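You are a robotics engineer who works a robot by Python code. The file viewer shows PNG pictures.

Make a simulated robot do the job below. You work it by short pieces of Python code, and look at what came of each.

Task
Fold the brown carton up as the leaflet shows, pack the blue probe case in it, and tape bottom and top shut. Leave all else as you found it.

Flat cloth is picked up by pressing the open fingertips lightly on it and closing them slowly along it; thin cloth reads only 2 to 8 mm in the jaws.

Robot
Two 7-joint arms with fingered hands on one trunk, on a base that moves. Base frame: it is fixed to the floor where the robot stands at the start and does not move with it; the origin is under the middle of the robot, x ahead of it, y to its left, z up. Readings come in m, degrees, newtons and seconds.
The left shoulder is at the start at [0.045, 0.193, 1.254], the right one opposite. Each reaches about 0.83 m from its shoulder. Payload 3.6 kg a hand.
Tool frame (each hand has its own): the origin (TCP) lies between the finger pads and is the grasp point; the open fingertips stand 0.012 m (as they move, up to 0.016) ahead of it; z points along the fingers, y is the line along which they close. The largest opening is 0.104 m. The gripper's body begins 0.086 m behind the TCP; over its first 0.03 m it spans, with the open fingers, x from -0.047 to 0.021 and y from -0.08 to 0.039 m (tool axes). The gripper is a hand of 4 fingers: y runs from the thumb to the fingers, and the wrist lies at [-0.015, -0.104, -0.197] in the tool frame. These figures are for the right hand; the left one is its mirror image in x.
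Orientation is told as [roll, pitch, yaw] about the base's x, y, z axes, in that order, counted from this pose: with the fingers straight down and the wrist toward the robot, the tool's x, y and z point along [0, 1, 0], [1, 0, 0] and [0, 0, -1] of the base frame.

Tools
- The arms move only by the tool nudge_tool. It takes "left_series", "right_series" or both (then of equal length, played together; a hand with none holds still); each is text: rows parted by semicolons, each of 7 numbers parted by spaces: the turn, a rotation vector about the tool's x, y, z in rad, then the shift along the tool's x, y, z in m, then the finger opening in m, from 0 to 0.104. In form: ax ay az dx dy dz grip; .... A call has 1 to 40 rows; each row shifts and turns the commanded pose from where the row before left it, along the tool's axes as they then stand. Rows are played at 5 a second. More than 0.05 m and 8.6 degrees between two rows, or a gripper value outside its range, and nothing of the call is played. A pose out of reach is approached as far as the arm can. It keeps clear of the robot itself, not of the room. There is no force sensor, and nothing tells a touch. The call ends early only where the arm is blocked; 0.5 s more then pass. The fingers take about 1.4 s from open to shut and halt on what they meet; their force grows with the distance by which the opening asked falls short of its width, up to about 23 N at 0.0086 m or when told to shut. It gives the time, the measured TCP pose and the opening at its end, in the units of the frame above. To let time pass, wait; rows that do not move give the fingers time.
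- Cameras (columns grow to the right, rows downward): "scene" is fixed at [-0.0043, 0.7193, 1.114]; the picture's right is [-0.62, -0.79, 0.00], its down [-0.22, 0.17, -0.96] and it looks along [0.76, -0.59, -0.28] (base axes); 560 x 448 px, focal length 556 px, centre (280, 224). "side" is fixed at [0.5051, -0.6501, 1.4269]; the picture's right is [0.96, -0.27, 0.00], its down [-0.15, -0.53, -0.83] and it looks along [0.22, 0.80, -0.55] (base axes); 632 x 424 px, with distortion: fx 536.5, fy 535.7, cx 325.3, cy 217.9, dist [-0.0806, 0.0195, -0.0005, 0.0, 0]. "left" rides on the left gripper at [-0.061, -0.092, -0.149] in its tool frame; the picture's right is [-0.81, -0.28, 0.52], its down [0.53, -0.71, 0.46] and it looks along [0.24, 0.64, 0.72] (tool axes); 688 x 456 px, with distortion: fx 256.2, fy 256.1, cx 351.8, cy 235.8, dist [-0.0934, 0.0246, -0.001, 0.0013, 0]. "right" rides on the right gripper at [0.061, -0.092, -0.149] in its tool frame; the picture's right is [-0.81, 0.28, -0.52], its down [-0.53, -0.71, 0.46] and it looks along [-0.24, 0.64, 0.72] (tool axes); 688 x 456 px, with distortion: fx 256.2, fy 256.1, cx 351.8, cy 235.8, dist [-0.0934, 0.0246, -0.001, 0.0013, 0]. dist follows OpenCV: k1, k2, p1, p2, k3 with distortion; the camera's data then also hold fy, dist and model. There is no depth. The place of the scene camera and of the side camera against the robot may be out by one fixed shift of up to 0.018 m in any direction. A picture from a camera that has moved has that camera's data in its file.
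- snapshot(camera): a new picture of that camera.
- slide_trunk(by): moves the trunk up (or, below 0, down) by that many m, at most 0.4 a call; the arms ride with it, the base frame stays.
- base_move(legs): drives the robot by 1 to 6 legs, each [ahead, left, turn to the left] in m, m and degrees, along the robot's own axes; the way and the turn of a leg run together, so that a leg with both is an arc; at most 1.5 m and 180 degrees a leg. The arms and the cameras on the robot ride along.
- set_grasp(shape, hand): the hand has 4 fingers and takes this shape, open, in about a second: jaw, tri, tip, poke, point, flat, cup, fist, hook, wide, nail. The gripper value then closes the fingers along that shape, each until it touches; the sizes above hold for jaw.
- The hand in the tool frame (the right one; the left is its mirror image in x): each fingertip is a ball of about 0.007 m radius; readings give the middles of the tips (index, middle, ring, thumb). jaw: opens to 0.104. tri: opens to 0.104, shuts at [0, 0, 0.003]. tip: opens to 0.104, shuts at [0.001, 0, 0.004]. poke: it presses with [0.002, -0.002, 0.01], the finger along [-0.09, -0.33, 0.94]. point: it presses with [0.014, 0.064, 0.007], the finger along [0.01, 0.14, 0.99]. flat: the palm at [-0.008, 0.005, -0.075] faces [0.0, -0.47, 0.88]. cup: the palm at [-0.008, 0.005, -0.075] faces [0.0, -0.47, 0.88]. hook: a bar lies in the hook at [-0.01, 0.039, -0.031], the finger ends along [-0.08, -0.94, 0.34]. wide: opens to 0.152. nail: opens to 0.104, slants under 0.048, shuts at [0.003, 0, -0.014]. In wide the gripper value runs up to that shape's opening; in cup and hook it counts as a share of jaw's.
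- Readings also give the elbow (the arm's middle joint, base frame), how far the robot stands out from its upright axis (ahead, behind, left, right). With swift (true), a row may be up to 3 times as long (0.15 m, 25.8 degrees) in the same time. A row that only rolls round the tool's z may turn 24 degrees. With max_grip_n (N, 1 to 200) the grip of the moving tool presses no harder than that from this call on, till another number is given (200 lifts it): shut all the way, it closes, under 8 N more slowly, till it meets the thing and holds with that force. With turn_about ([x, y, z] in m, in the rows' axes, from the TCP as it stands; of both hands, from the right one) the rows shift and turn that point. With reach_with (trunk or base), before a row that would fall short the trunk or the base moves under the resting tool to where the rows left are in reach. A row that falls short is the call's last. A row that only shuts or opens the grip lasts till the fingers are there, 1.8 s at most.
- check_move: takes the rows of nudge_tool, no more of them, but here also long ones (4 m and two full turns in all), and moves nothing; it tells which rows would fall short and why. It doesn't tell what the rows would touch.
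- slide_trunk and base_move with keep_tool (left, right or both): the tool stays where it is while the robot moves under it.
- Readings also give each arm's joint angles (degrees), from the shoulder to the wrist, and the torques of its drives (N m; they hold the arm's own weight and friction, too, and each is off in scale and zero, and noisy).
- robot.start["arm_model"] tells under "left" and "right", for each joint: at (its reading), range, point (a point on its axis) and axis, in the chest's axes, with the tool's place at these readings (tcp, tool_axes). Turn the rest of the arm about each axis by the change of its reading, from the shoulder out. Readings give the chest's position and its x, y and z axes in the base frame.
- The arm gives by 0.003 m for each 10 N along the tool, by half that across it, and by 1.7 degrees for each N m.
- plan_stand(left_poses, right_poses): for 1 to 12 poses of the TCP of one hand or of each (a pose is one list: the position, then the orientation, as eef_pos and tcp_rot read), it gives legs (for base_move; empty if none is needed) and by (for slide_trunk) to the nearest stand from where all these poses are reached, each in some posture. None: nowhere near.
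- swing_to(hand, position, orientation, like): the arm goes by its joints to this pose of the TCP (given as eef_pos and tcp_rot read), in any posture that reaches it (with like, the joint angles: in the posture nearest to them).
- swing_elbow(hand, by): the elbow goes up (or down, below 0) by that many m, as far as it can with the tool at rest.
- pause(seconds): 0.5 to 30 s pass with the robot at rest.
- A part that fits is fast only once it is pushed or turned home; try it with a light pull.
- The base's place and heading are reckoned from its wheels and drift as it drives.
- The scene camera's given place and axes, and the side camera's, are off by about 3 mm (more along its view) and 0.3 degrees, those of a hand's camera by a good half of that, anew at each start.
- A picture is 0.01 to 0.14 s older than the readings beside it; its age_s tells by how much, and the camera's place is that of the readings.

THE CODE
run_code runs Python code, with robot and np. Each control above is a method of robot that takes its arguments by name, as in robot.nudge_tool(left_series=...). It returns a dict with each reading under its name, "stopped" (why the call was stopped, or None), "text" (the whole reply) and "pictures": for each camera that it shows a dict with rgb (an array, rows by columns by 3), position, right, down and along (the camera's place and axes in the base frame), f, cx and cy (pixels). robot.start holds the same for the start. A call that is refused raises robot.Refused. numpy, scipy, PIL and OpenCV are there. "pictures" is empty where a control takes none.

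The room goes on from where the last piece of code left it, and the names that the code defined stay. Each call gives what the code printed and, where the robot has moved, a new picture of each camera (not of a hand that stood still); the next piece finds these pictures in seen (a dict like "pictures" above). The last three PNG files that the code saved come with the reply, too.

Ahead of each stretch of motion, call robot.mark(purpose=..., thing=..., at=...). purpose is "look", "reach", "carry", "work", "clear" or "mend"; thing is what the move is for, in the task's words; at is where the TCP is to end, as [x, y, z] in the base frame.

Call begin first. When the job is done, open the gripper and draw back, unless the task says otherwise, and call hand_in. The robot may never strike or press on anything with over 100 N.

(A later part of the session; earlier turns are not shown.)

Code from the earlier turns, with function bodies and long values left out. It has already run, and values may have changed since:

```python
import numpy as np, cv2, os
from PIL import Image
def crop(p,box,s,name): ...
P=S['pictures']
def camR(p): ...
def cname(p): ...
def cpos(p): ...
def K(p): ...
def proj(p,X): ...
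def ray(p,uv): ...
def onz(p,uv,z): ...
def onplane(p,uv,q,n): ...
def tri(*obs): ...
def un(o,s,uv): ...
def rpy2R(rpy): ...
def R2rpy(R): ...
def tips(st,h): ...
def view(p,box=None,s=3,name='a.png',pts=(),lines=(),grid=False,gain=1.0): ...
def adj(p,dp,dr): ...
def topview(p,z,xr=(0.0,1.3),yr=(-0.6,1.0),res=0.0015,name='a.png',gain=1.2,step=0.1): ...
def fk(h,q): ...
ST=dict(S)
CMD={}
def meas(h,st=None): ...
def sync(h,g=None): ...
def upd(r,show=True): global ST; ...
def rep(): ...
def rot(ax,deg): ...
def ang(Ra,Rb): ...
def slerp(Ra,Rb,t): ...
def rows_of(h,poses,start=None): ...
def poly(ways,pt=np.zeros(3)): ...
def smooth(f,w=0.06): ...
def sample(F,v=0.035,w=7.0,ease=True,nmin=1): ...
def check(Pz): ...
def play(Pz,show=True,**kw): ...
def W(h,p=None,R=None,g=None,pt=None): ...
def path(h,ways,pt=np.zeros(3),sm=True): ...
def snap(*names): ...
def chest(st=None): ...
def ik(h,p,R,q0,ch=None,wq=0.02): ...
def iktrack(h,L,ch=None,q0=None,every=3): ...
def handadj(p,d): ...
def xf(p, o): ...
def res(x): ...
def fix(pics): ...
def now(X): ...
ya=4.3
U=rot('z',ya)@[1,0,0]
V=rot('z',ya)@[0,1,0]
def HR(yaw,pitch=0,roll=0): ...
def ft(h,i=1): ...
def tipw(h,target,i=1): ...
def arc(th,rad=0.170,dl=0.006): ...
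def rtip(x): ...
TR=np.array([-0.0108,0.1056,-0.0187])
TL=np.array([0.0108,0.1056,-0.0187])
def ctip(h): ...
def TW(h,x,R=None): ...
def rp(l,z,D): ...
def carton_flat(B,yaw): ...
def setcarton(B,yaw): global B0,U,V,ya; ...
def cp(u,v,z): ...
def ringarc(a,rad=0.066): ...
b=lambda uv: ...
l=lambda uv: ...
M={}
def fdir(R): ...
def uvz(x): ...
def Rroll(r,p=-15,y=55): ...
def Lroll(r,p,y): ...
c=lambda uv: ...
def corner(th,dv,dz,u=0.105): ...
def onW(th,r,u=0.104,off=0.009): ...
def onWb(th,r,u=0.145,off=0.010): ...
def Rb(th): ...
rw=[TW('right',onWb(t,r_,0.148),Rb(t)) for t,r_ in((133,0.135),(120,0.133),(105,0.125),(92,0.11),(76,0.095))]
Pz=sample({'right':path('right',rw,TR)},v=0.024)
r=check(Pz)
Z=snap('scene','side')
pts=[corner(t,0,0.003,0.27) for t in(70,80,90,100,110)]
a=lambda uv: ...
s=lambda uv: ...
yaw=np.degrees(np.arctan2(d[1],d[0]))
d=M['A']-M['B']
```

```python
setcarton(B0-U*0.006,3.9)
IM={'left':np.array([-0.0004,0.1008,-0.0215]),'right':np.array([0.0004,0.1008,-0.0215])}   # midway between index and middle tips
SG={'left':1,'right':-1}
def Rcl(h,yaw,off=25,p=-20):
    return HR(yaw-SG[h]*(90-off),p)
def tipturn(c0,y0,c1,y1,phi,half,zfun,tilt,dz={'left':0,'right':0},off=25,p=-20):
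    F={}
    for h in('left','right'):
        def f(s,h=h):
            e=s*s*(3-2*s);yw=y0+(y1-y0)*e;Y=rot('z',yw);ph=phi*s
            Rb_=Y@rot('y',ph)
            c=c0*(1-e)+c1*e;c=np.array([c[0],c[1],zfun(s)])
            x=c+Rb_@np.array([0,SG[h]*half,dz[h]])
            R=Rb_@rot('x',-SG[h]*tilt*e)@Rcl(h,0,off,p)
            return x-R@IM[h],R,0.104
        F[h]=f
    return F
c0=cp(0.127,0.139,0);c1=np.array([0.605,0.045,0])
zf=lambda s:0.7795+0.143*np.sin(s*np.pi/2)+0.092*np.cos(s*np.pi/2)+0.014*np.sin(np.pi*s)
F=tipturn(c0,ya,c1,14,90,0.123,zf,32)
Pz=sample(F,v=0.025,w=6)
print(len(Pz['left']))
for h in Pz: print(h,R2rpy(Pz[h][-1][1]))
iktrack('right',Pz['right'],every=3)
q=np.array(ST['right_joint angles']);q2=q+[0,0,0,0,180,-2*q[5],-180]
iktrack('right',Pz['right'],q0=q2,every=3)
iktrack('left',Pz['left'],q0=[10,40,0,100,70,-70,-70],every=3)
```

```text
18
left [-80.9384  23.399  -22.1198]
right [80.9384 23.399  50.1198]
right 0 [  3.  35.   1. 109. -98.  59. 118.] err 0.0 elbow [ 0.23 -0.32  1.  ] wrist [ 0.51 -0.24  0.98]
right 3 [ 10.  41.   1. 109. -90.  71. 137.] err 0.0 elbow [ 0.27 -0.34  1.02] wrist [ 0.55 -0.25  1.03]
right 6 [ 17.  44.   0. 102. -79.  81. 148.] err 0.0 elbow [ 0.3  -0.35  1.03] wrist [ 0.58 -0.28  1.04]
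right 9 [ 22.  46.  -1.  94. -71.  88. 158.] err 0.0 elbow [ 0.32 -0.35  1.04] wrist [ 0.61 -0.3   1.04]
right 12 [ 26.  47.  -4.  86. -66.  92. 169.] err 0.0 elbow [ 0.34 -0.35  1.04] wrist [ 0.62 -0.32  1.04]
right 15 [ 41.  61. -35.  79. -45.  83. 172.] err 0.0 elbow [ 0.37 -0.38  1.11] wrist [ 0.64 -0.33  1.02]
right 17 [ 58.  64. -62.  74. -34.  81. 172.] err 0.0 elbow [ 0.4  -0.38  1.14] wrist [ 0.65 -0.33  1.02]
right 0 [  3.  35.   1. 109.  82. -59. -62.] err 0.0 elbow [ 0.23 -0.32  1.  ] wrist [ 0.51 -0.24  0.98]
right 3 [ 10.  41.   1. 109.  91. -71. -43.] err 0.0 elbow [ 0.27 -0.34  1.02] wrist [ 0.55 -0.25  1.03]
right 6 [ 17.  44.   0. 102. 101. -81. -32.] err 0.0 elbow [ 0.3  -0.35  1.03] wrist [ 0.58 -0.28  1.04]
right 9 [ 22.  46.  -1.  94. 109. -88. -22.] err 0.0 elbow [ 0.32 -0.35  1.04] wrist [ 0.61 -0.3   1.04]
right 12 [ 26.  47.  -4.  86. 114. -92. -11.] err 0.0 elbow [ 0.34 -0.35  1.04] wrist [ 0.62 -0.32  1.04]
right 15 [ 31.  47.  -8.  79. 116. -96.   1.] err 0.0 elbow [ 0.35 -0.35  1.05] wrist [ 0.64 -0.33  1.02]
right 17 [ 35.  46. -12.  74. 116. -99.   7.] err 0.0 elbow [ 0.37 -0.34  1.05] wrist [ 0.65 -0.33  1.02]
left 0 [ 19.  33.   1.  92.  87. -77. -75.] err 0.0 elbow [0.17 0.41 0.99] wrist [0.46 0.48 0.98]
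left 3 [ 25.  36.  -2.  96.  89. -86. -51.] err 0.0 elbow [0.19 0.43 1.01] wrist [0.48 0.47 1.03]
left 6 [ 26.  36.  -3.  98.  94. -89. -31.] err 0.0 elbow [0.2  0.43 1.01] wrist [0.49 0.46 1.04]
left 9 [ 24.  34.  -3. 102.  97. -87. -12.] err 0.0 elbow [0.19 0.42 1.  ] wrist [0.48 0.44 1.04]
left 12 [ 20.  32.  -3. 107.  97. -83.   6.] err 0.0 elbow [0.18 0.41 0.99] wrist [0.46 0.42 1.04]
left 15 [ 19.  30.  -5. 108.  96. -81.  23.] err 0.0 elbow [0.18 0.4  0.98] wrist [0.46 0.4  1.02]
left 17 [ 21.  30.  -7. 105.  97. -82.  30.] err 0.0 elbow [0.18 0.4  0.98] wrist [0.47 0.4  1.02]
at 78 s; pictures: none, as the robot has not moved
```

```python
check({'right':Pz['right']})
RLc=Rcl('left',ya);RRc=Rcl('right',ya)
zc=0.8715
lw=[TW('left',cp(0.04,0.135,0.80)),TW('left',cp(-0.02,0.09,0.815),Lroll(0,-17,ya-36)),TW('left',cp(-0.045,0.0,0.845),Lroll(0,-18,ya-48)),W('left',cp(0.0,-0.05,0.868),Lroll(0,-20,ya-60),pt=IM['left']),W('left',cp(0.10,-0.03,zc-0.003),RLc,pt=IM['left']),W('left',cp(0.127,-0.003,zc-0.003),RLc,pt=IM['left'])]
rw=[W('right',cp(0.127,0.276,zc+0.003),RRc,pt=IM['right'])]
Pz=sample({'left':path('left',lw,TL),'right':path('right',rw,IM['right'])},v=0.03)
r=check(Pz);iktrack('left',Pz['left'])
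```

```text
18 rows; check: every row is in reach
right fingertips at the last pose, as now bent (base frame): [[0.634, -0.074, 0.936], [0.633, -0.073, 0.911], [0.624, -0.09, 0.896], [0.632, -0.104, 0.981]]
16 rows; check: every row is in reach
left fingertips at the last pose, as now bent (base frame): [[0.547, 0.265, 0.87], [0.569, 0.265, 0.868], [0.586, 0.285, 0.87], [0.499, 0.291, 0.877]]
right fingertips at the last pose, as now bent (base frame): [[0.564, -0.011, 0.876], [0.589, -0.009, 0.875], [0.605, -0.027, 0.872], [0.521, -0.044, 0.884]]
left 0 [-20.  14. -14. 118.  29. -31. -36.] err 0.0 elbow [-0.    0.28  1.  ] wrist [0.27 0.24 0.91]
left 3 [-29.  38. -14. 123.  47. -15. -37.] err 0.0 elbow [-0.02  0.4   1.07] wrist [0.21 0.31 0.93]
left 6 [-23.  78. -30. 119.  49.  14. -18.] err 0.0 elbow [0.09 0.53 1.18] wrist [0.21 0.41 0.95]
left 9 [  3.  84. -44. 106.  -1.  28.  37.] err 0.0 elbow [0.12 0.55 1.2 ] wrist [0.28 0.5  0.96]
left 12 [ 29.  74. -51.  93. -32.  40.  69.] err 0.0 elbow [0.16 0.54 1.15] wrist [0.38 0.52 0.96]
left 15 [ 43.  64. -57.  87. -44.  42.  82.] err 0.0 elbow [0.2  0.52 1.11] wrist [0.45 0.5  0.96]
at 78 s; pictures: scene, side
```

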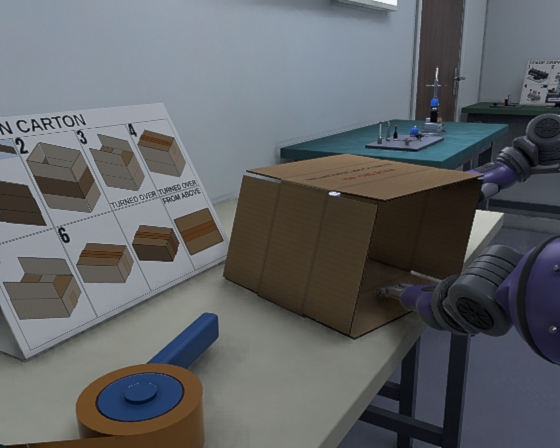

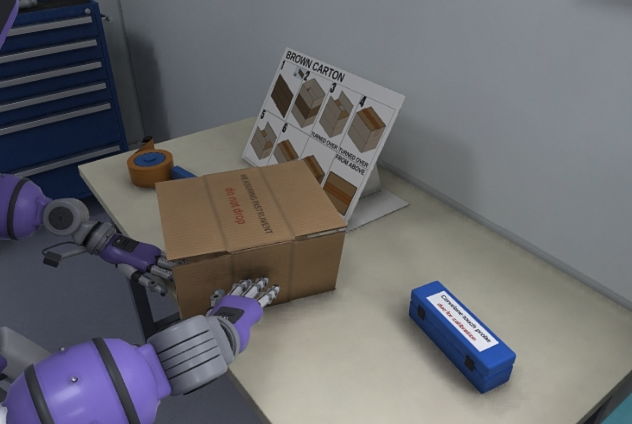

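```python
lw=[TW('left',cp(0.04,0.135,0.802),Lroll(0,-11,ya-35)),TW('left',cp(-0.02,0.085,0.82),Lroll(0,-2,ya-45)),TW('left',cp(-0.04,0.0,0.85),Lroll(0,0,ya-58)),W('left',cp(0.02,-0.045,0.868),Lroll(0,-8,ya-64),pt=IM['left']),W('left',cp(0.10,-0.025,zc-0.003),Lroll(0,-17,ya-65),pt=IM['left']),W('left',cp(0.127,-0.003,zc-0.003),RLc,pt=IM['left'])]
Pz=sample({'left':path('left',lw,TL),'right':path('right',rw,IM['right'])},v=0.03)
r=check(Pz);iktrack('left',Pz['left'])
if 'every row is in reach' in r['text']:
    robot.mark(purpose='reach',thing='brown carton',at=list(map(float,Pz['left'][-1][0])))
    play(Pz)
    Z=snap('scene','side')
    print([uvz(t) for t in tips(ST,'right')],[uvz(t) for t in tips(ST,'left')])
    view(Z['side'],(130,130,380,340),5,'a.png',gain=1.3,pts=[M[k] for k in('tlf','tln','trf','trn','Rf')])
```

```text
16 rows; check: every row is in reach
left fingertips at the last pose, as now bent (base frame): [[0.546, 0.265, 0.871], [0.569, 0.266, 0.868], [0.585, 0.285, 0.87], [0.499, 0.292, 0.877]]
right fingertips at the last pose, as now bent (base frame): [[0.564, -0.011, 0.876], [0.589, -0.009, 0.875], [0.605, -0.027, 0.872], [0.521, -0.044, 0.884]]
left 0 [-18.  15. -14. 118.  30. -33. -35.] err 0.0 elbow [0.   0.28 1.  ] wrist [0.27 0.24 0.91]
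left 3 [-23.  29.  -7. 132.  37. -47. -33.] err 0.0 elbow [-0.01  0.36  1.03] wrist [0.26 0.3  0.98]
left 6 [-30.  49.   6. 133.  62. -47. -44.] err 0.0 elbow [-0.    0.45  1.1 ] wrist [0.27 0.38 1.01]
left 9 [-22.  56.  12. 118.  90. -53. -68.] err 0.0 elbow [0.04 0.49 1.11] wrist [0.32 0.47 1.02]
left 12 [  5.  51.  -1.  99.  99. -64. -79.] err 0.0 elbow [0.11 0.48 1.06] wrist [0.39 0.51 0.99]
left 15 [ 20.  42.  -9.  87.  99. -66. -83.] err 0.0 elbow [0.17 0.45 1.02] wrist [0.45 0.5  0.96]
t 81.3
left [0.5163 0.3432 0.8148] [  0.1 -20.1 -61. ] err mm [-0.5 -0.4  1. ] deg [-0.  -0.1  0.1] gap 0.0001 q [20.6, 45.9, -13.0, 88.4, 103.1, -62.5, -83.0]
right [ 0.5442 -0.0932  0.8211] [  0.1 -20.   68.8] err mm [-2.4 -0.1  1.3] deg [ 0.   0.1 -0.1] gap 0.096 q [0.6, 35.6, 3.2, 108.6, -94.6, 56.7, 112.7]
[array([0.1127, 0.276 , 0.877 ]), array([0.1377, 0.2764, 0.8755]), array([0.1512, 0.2948, 0.8722]), array([0.0684, 0.3048, 0.8842])] [array([ 0.1156, -0.0025,  0.8712]), array([ 0.1387, -0.0018,  0.8696]), array([ 0.1549, -0.021 ,  0.8706]), array([ 0.0695, -0.0327,  0.8781])]
at 81 s; pictures: scene, right, left, side, a.png
```

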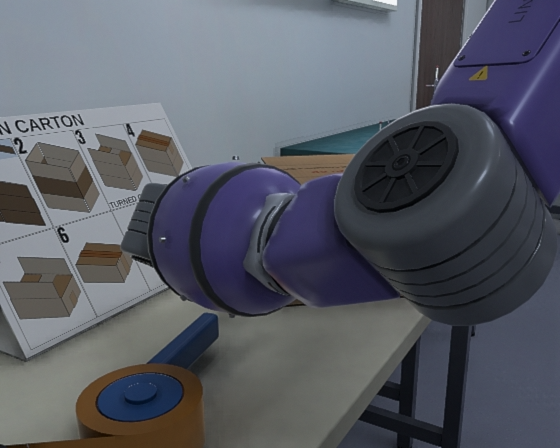

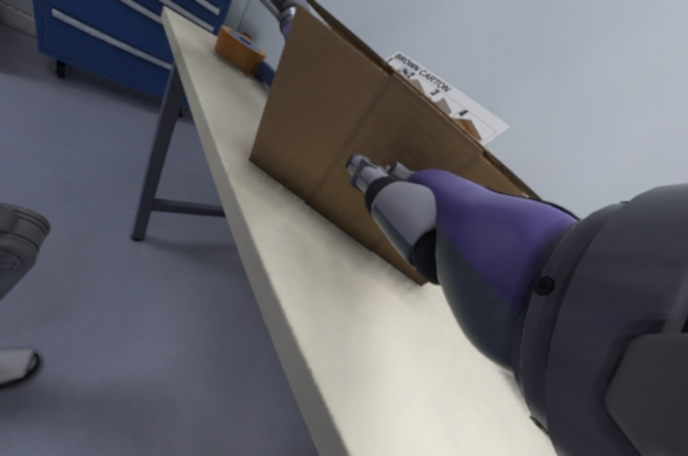

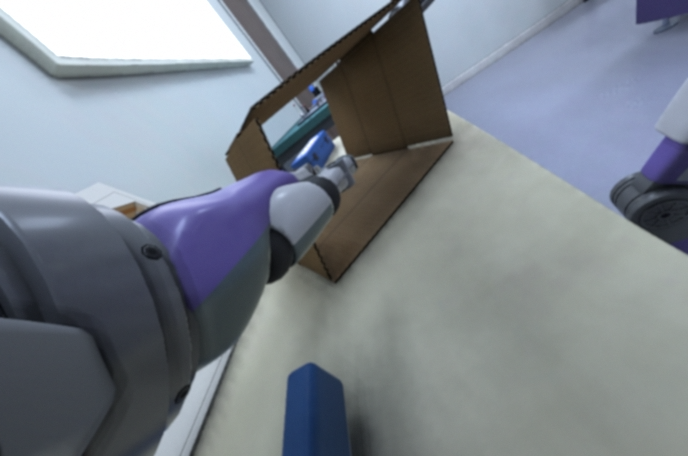

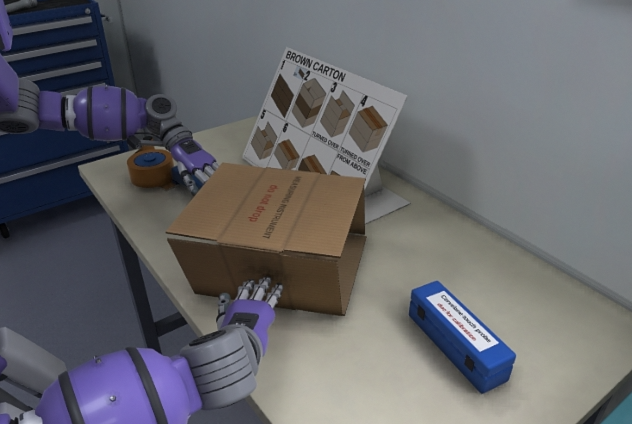

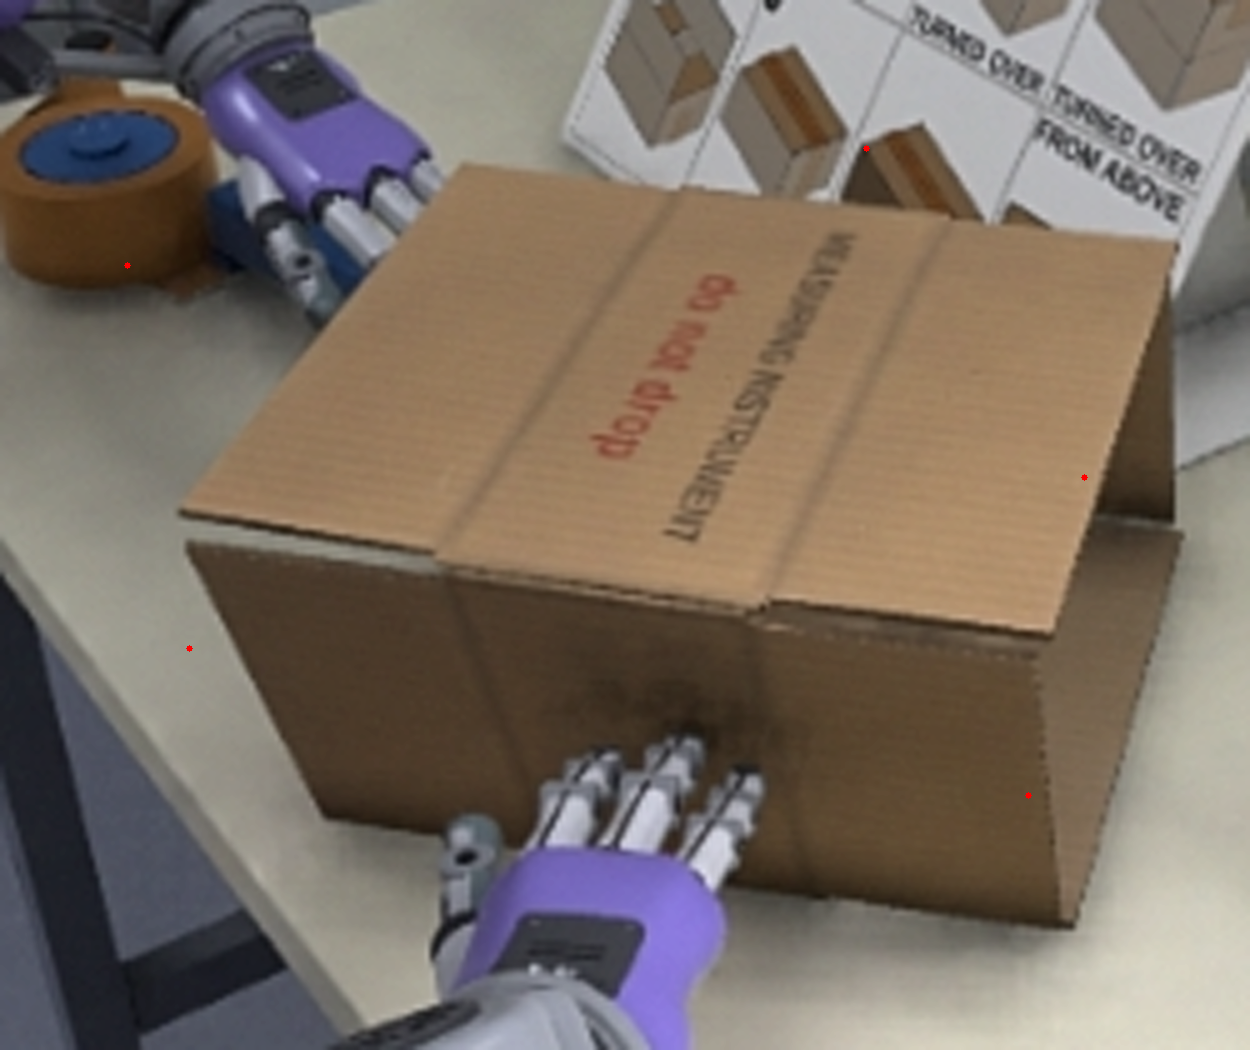

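```python
Z=snap()
a=lambda uv:(Z['side'],un((130,130),5,uv))
for k,uv,z in[('tln',(463,165),0.952),('tlf',(1178,243),0.952),('trn',(180,513),0.952),('trf',(1052,635),0.952),('Rn',(325,815),0.783),('Rf',(1063,925),0.783),('Af',(1183,535),0.783),('crn',(437,555),0.95),('crf',(765,605),0.95)]:
    M[k]=onz(*a(uv),z);print(k,M[k])
print('left cam B',onz(Z['left'],(335,281),0.781),'Rn',onz(Z['left'],(452.5,142),0.781),'right cam Rn',onz(Z['right'],(250,159),0.783),'Rf',onz(Z['right'],(421,285),0.783))
d=np.abs(Z['side']['rgb'].astype(int)-P['side']['rgb'].astype(int)).sum(2)
Image.fromarray(np.clip(d*2,0,255).astype(np.uint8)).resize((1264,848)).save('a.png')
```

```text
tln [0.5558 0.2557 0.952 ]
tlf [0.7947 0.1317 0.952 ]
trn [0.4492 0.0515 0.952 ]
trf [ 0.6887 -0.0733  0.952 ]
Rn [0.4731 0.0995 0.783 ]
Rf [ 0.7112 -0.0197  0.783 ]
Af [0.8219 0.184  0.783 ]
crn [0.5233 0.0127 0.95  ]
crf [ 0.6131 -0.0361  0.95  ]
left cam B [0.584  0.3045 0.781 ] Rn [0.4739 0.0993 0.781 ] right cam Rn [0.4767 0.103  0.783 ] Rf [ 0.7164 -0.0225  0.783 ]
at 81 s; pictures: a.png
```

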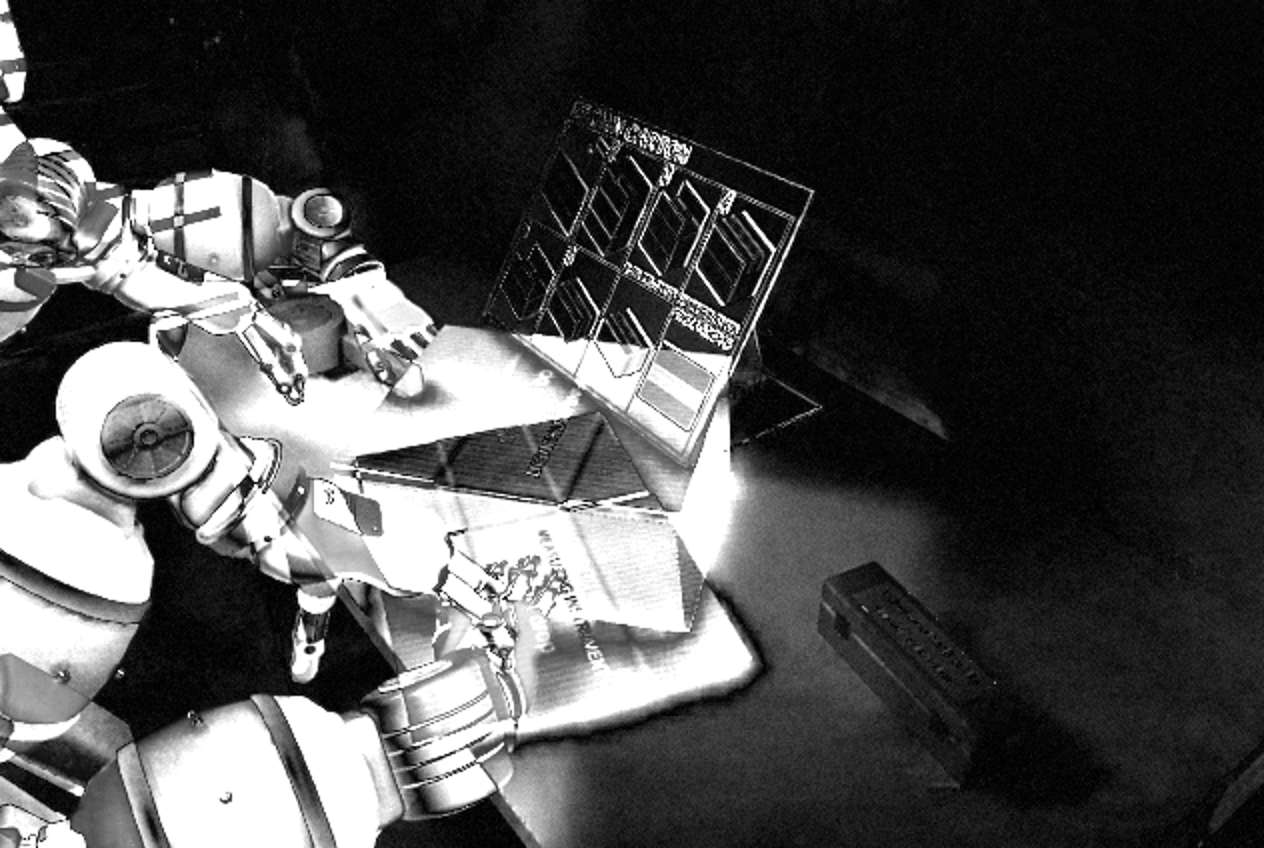

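```python
setcarton((0.5845,0.3050),-27.4)
for k in('tln','tlf','trn','trf','Rn','Rf','Af'):print(k,uvz(M[k]))
print([uvz(t) for t in tips(ST,'right')],[uvz(t) for t in tips(ST,'left')])
l0=CMD['left'][0]+CMD['left'][1]@IM['left'];print(uvz(l0))
RL1=HR(-70,-20)
lw=[W('left',l0-U*0.045,pt=IM['left']),W('left',cp(-0.05,-0.01,0.872),HR(-64,-19),pt=IM['left']),W('left',cp(-0.035,-0.03,0.872),HR(-66,-19),pt=IM['left']),W('left',cp(0.08,-0.025,0.87),RL1,pt=IM['left']),W('left',cp(0.127,-0.005,0.8685),RL1,pt=IM['left'])]
Pz=sample({'left':path('left',lw,IM['left'])},v=0.025)
r=check(Pz)
for p,R,g in Pz['left']: print(np.round([uvz(t)[:2] for t in p+np.array(ST['left_fingertips'])@R.T],3).ravel())
```

```text
tln [-0.0028  0.0569  0.952 ]
tlf [0.2664 0.0572 0.952 ]
trn [-0.0035  0.2873  0.952 ]
trf [0.2666 0.2878 0.952 ]
Rn [-0.0043  0.2337  0.783 ]
Rf [0.2619 0.2299 0.783 ]
Af [ 0.2665 -0.0019  0.783 ]
[array([0.1273, 0.2915, 0.877 ]), array([0.149 , 0.2789, 0.8755]), array([0.17  , 0.2876, 0.8722]), array([0.1044, 0.3391, 0.8842])] [array([-0.0149,  0.052 ,  0.8712]), array([0.0052, 0.0407, 0.8696]), array([0.0091, 0.0159, 0.8706]), array([-0.0699,  0.0502,  0.8781])]
[-0.0054  0.0457  0.8685]
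13 rows; check: every row is in reach
left fingertips at the last pose, as now bent (base frame): [[0.687, 0.251, 0.871], [0.711, 0.249, 0.868], [0.729, 0.266, 0.87], [0.644, 0.285, 0.877]]
[-0.027  0.052 -0.007  0.04  -0.003  0.015 -0.082  0.05 ]
[-0.051  0.049 -0.031  0.038 -0.027  0.013 -0.106  0.047]
[-0.06   0.029 -0.039  0.018 -0.035 -0.006 -0.114  0.026]
[-0.059  0.007 -0.038 -0.004 -0.033 -0.028 -0.114  0.003]
[-0.052 -0.014 -0.032 -0.024 -0.026 -0.049 -0.107 -0.02 ]
[-0.033 -0.023 -0.012 -0.032 -0.005 -0.056 -0.087 -0.029]
[-0.01  -0.023  0.012 -0.033  0.018 -0.057 -0.064 -0.031]
[ 0.014 -0.023  0.035 -0.032  0.042 -0.056 -0.041 -0.031]
[ 0.037 -0.022  0.058 -0.03   0.066 -0.054 -0.017 -0.031]
[ 0.06  -0.019  0.082 -0.028  0.089 -0.052  0.006 -0.029]
[ 0.083 -0.015  0.105 -0.023  0.113 -0.047  0.029 -0.025]
[ 0.106 -0.005  0.127 -0.013  0.135 -0.037  0.052 -0.016]
[ 0.117 -0.001  0.139 -0.009  0.146 -0.033  0.063 -0.011]
at 81 s; pictures: scene, side
```

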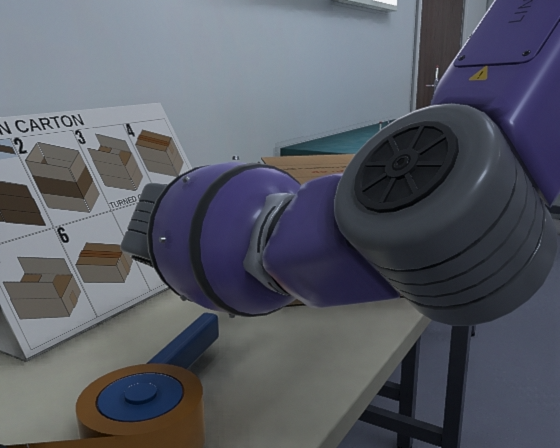

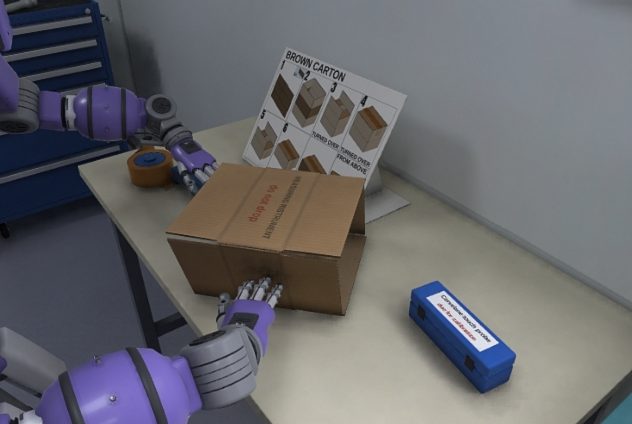

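```python
import inspect
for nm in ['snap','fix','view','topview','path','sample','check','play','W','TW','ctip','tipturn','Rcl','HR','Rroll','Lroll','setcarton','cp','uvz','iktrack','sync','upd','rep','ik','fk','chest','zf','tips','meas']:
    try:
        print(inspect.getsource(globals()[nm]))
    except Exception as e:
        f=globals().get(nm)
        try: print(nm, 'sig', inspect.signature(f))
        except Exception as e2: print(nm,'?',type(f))
pics=snap('scene','side','left','right')
print(type(pics))
rep()
```

```text
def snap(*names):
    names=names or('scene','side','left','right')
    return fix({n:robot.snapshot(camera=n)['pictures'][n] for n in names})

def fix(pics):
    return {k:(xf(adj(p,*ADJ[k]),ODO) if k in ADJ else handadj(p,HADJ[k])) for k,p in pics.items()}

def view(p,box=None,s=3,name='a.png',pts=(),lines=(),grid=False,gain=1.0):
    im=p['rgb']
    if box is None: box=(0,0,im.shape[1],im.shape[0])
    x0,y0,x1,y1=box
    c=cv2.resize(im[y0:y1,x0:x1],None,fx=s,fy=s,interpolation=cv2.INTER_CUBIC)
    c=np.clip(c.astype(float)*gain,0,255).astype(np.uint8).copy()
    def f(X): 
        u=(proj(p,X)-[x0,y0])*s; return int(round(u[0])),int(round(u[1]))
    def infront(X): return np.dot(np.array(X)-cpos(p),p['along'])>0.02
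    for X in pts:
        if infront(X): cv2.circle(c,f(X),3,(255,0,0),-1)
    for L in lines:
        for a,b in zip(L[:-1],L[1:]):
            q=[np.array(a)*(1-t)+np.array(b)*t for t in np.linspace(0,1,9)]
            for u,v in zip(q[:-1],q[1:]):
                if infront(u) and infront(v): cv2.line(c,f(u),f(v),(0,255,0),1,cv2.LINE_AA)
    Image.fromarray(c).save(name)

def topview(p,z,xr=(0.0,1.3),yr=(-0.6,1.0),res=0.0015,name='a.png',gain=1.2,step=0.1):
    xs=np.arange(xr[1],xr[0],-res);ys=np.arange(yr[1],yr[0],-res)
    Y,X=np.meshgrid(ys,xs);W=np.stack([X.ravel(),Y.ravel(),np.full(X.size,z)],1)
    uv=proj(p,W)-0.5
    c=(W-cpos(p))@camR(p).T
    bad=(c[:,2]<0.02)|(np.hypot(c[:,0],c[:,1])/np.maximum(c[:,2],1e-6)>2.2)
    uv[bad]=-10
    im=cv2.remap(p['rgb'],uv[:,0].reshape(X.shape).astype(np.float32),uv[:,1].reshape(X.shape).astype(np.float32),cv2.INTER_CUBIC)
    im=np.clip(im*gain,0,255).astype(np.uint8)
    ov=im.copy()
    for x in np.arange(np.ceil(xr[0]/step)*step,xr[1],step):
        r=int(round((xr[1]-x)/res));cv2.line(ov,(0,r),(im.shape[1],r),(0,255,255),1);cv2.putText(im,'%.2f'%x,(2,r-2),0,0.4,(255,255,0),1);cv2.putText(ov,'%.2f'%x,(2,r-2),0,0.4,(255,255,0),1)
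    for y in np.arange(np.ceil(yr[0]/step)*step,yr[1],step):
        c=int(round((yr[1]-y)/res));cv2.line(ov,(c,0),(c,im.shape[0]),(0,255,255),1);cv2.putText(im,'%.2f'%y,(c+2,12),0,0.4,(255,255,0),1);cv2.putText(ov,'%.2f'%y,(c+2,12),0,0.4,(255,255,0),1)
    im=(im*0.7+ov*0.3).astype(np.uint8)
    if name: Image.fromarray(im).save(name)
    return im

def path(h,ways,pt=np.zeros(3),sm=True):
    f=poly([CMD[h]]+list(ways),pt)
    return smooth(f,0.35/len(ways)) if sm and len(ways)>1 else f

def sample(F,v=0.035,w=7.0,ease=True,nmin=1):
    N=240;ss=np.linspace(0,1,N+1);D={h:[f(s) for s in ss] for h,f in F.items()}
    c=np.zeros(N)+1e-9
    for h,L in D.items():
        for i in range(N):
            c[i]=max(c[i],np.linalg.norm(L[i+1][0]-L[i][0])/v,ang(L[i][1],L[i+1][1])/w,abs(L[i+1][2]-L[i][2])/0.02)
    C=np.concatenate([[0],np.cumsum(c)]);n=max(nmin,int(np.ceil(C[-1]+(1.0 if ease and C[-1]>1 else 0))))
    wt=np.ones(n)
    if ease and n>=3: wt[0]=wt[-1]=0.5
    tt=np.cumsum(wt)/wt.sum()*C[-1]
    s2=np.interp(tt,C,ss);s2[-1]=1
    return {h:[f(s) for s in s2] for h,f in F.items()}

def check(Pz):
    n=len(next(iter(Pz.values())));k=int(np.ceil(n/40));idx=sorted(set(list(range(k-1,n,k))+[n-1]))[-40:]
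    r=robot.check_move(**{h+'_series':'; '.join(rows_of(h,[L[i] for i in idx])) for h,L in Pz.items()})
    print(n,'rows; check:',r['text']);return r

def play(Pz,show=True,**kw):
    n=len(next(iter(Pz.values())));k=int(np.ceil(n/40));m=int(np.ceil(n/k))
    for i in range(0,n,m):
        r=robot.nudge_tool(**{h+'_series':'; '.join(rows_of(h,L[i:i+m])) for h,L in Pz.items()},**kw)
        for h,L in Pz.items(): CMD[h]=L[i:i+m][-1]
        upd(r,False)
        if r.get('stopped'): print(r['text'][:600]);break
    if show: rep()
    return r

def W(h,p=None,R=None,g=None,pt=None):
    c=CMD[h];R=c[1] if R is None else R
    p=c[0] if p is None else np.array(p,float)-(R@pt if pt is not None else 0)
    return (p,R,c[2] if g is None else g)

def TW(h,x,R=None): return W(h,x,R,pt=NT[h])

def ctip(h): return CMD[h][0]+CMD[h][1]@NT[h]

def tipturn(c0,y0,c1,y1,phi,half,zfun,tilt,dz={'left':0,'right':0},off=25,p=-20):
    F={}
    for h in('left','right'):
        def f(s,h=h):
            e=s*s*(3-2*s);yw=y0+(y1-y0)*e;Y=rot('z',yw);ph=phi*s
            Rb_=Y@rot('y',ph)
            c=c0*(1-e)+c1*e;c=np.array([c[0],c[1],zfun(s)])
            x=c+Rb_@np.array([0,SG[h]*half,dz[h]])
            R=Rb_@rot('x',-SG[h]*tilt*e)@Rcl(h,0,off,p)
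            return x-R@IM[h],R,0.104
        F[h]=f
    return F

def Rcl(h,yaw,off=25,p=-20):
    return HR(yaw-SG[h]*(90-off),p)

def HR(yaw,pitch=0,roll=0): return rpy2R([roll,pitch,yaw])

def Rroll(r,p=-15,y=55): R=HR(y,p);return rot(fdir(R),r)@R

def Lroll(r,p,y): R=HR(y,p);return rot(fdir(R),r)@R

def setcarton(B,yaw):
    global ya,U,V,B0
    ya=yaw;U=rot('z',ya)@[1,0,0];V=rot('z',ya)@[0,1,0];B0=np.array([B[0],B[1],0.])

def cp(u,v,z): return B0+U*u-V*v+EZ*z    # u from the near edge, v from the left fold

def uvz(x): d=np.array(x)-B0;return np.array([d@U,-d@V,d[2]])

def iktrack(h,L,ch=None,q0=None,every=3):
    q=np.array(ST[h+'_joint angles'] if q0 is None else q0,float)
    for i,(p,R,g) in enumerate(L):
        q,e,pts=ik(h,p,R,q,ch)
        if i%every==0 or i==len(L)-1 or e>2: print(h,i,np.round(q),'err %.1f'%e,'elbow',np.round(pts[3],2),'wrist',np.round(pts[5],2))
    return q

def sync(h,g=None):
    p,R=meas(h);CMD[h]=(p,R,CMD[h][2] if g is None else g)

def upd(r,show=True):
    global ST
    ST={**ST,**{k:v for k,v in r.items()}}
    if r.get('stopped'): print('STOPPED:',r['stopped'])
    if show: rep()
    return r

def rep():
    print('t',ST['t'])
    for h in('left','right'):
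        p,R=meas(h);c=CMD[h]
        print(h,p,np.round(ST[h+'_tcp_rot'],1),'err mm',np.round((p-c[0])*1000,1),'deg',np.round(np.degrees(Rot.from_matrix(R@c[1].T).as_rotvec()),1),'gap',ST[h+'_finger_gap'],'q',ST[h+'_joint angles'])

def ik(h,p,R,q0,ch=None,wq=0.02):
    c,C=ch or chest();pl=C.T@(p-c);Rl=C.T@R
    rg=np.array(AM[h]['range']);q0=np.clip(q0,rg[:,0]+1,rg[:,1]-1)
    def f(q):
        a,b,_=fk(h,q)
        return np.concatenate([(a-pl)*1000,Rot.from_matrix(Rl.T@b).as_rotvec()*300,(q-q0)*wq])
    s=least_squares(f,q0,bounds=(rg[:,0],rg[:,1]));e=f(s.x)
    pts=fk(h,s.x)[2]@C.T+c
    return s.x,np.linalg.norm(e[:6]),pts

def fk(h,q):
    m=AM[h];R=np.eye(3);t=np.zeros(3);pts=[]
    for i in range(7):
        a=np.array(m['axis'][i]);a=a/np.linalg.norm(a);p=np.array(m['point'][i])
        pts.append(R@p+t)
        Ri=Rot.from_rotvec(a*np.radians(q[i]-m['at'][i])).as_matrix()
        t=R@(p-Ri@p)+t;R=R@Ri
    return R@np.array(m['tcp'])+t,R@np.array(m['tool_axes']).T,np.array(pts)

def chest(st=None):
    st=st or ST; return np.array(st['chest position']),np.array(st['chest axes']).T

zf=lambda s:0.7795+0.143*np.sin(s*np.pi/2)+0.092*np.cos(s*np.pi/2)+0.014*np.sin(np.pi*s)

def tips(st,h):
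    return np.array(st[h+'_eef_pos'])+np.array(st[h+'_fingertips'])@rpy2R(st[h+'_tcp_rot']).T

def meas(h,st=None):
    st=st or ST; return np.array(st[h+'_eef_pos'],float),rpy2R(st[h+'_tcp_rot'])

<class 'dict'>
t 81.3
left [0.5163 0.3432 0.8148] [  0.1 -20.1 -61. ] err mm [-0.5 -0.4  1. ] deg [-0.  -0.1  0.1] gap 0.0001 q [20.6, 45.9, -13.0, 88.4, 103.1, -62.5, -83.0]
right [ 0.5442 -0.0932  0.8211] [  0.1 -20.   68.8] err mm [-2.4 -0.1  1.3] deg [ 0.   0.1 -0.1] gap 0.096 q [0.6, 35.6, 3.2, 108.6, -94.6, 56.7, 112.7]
at 81 s; pictures: none, as the robot has not moved
```

```python
tp=[p+R@IM['left'] for p,R,g in Pz['left']]
print(np.round([uvz(x) for x in tp],3))
view(pics['scene'],None,2,'a.png',lines=[tp])
view(pics['side'],None,2,'b.png',lines=[tp])
view(pics['left'],None,1.5,'c.png') if False else Image.fromarray(pics['left']['rgb']).save('c.png')
print(tips(ST,'left'),[uvz(x) for x in tips(ST,'left')])
print(IM,SG)
```

```text
[[-0.018  0.046  0.868]
 [-0.041  0.044  0.869]
 [-0.05   0.024  0.87 ]
 [-0.05   0.001  0.871]
 [-0.043 -0.019  0.872]
 [-0.023 -0.028  0.872]
 [ 0.    -0.028  0.871]
 [ 0.023 -0.027  0.871]
 [ 0.047 -0.026  0.871]
 [ 0.07  -0.024  0.87 ]
 [ 0.093 -0.019  0.87 ]
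 [ 0.116 -0.01   0.869]
 [ 0.127 -0.005  0.868]]
[[0.5473 0.2657 0.8712]
 [0.5704 0.2665 0.8696]
 [0.5853 0.2867 0.8706]
 [0.4993 0.2926 0.8781]] [array([-0.0149,  0.052 ,  0.8712]), array([0.0052, 0.0407, 0.8696]), array([0.0091, 0.0159, 0.8706]), array([-0.0699,  0.0502,  0.8781])]
{'left': array([-0.0004,  0.1008, -0.0215]), 'right': array([ 0.0004,  0.1008, -0.0215])} {'left': 1, 'right': -1}
at 81 s; pictures: a.png, b.png, c.png
```

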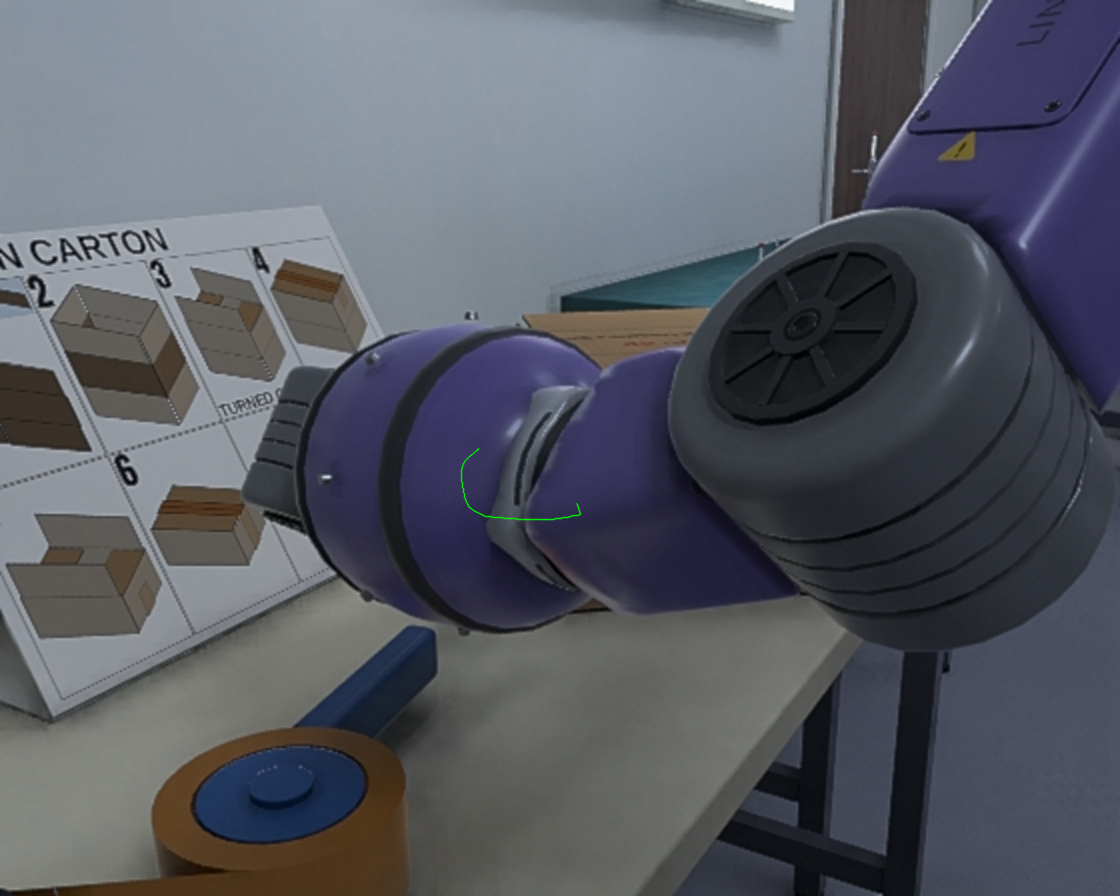

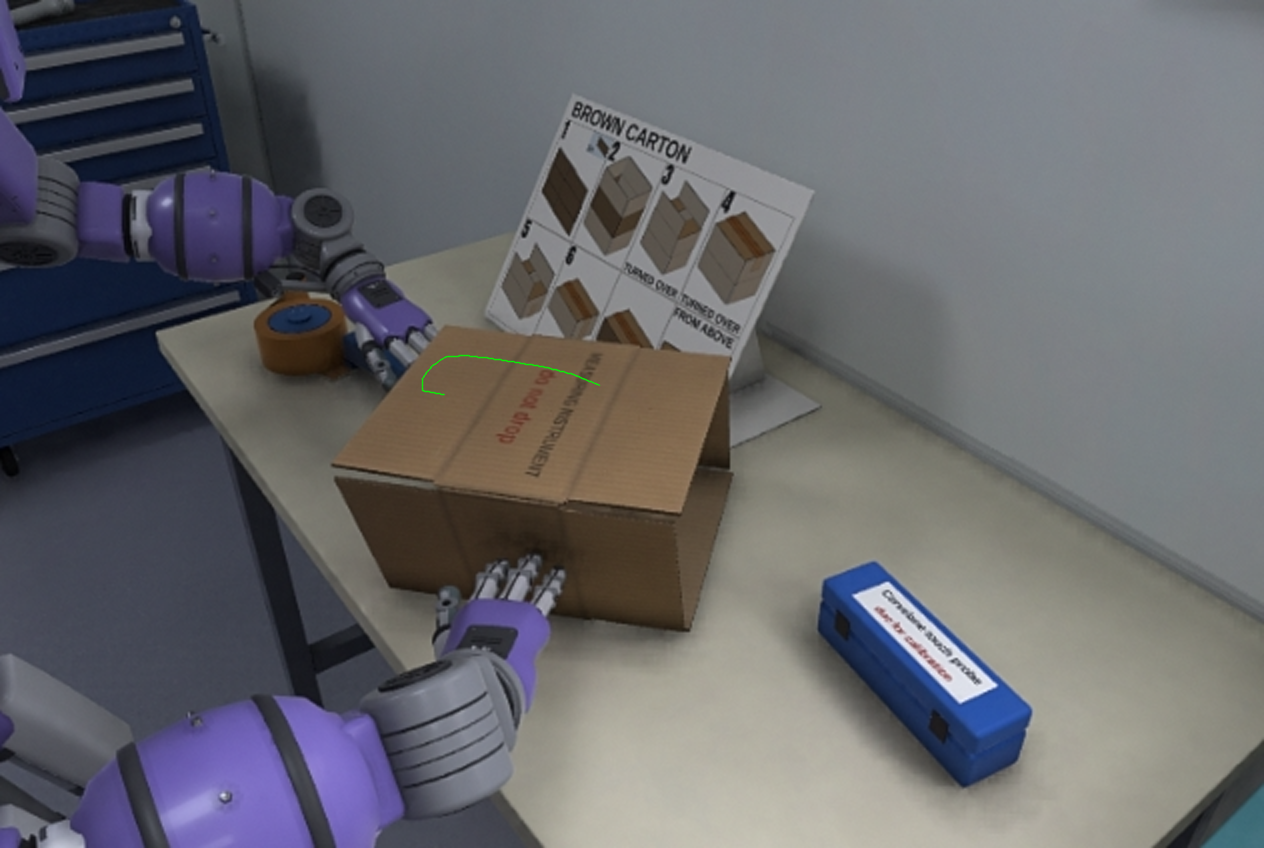

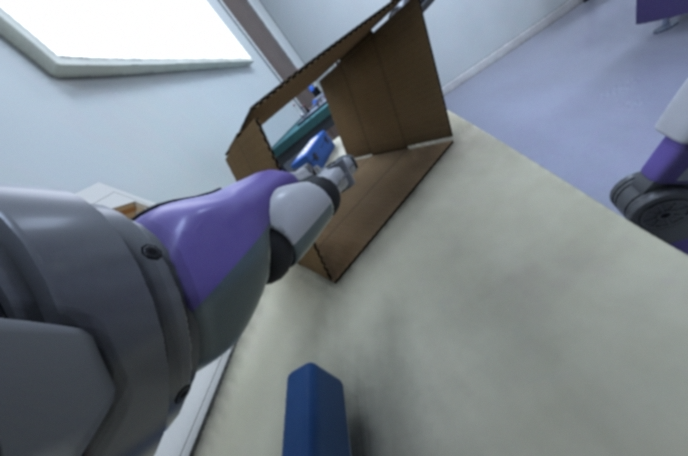

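```python
robot.mark(purpose='reach',thing='brown carton',at=[float(x) for x in Pz['left'][-1][0]])
r=play(Pz)
print([np.round(uvz(x),3) for x in tips(ST,'left')])
print([np.round(uvz(x),3) for x in tips(ST,'right')])
```

```text
t 84.3
left [0.6689 0.3332 0.8146] [ -0.4 -20.  -69.7] err mm [-1.1 -0.   0.8] deg [-0.1  0.4  0.2] gap 0.0001 q [64.5, 23.7, -26.6, 30.8, 95.0, -79.4, -102.9]
right [ 0.5444 -0.093   0.8211] [  0.  -20.   68.8] err mm [-2.2  0.1  1.3] deg [ 0.  -0.  -0.1] gap 0.096 q [0.6, 35.4, 2.9, 108.0, -94.7, 56.7, 112.3]
[array([ 0.116, -0.   ,  0.871]), array([ 0.138, -0.009,  0.869]), array([ 0.146, -0.032,  0.871]), array([ 0.062, -0.011,  0.878])]
[array([0.127, 0.291, 0.877]), array([0.149, 0.279, 0.876]), array([0.17 , 0.287, 0.872]), array([0.104, 0.339, 0.884])]
at 84 s; pictures: scene, left, side
```

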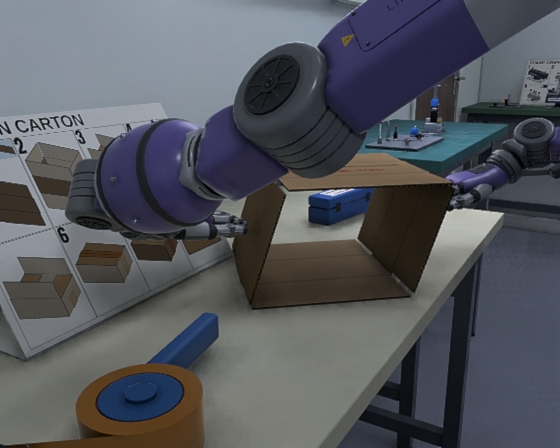

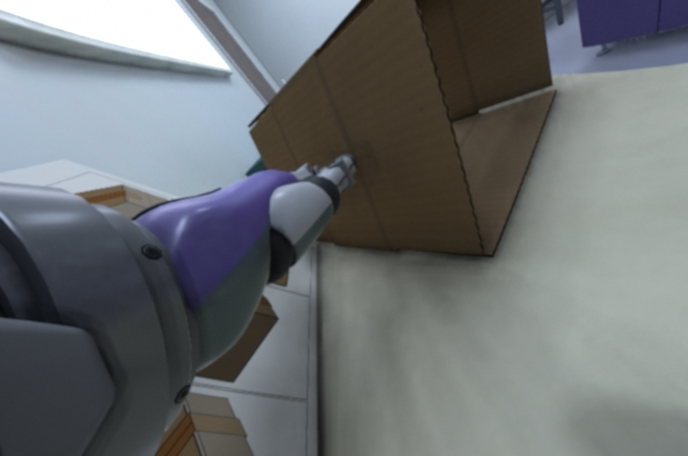

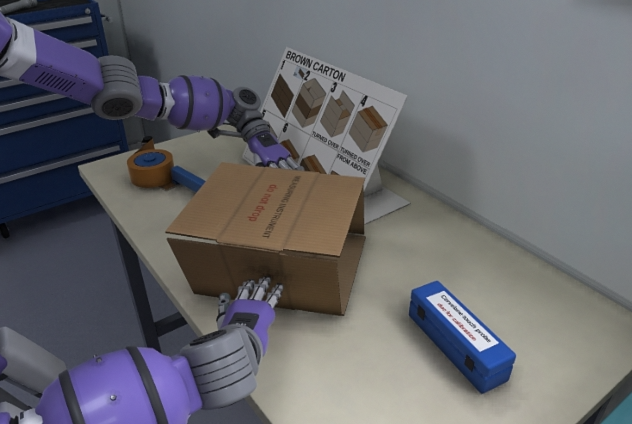

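```python
S=fix(seen)
def sleeve(th,z0=0.7795):
    o=0.17*np.cos(np.radians(th));h=0.17*np.sin(np.radians(th))+0.003
    Ls=[]
    for u in(0,0.085,0.185,0.27):
        Ls.append([cp(u,0,z0),cp(u,0.24,z0),cp(u,0.24+o,z0+h),cp(u,o,z0+h),cp(u,0,z0)])
    for v,z in((0,z0),(0.24,z0),(0.24+o,z0+h),(o,z0+h)): Ls.append([cp(0,v,z),cp(0.27,v,z)])
    return Ls
view(S['scene'],(200,130,560,330),3,'a.png',lines=sleeve(71),pts=list(tips(ST,'left'))+list(tips(ST,'right')))
view(S['side'],(140,120,420,350),4,'b.png',lines=sleeve(71),pts=list(tips(ST,'left'))+list(tips(ST,'right')))
view(S['left'],None,1.5 if False else 2,'c.png',lines=sleeve(71),pts=list(tips(ST,'left')))
print(ST['left_fingertips'],ST['right_fingertips'])
```

```text
[[-0.0104, 0.0972, -0.0245], [0.0102, 0.1065, -0.0194], [0.0331, 0.0979, -0.0243], [-0.0393, 0.0556, -0.0471]] [[0.0114, 0.0964, -0.0244], [-0.0115, 0.1055, -0.0195], [-0.0315, 0.0941, -0.0202], [0.0393, 0.0567, -0.0464]]
at 84 s; pictures: a.png, b.png, c.png
```

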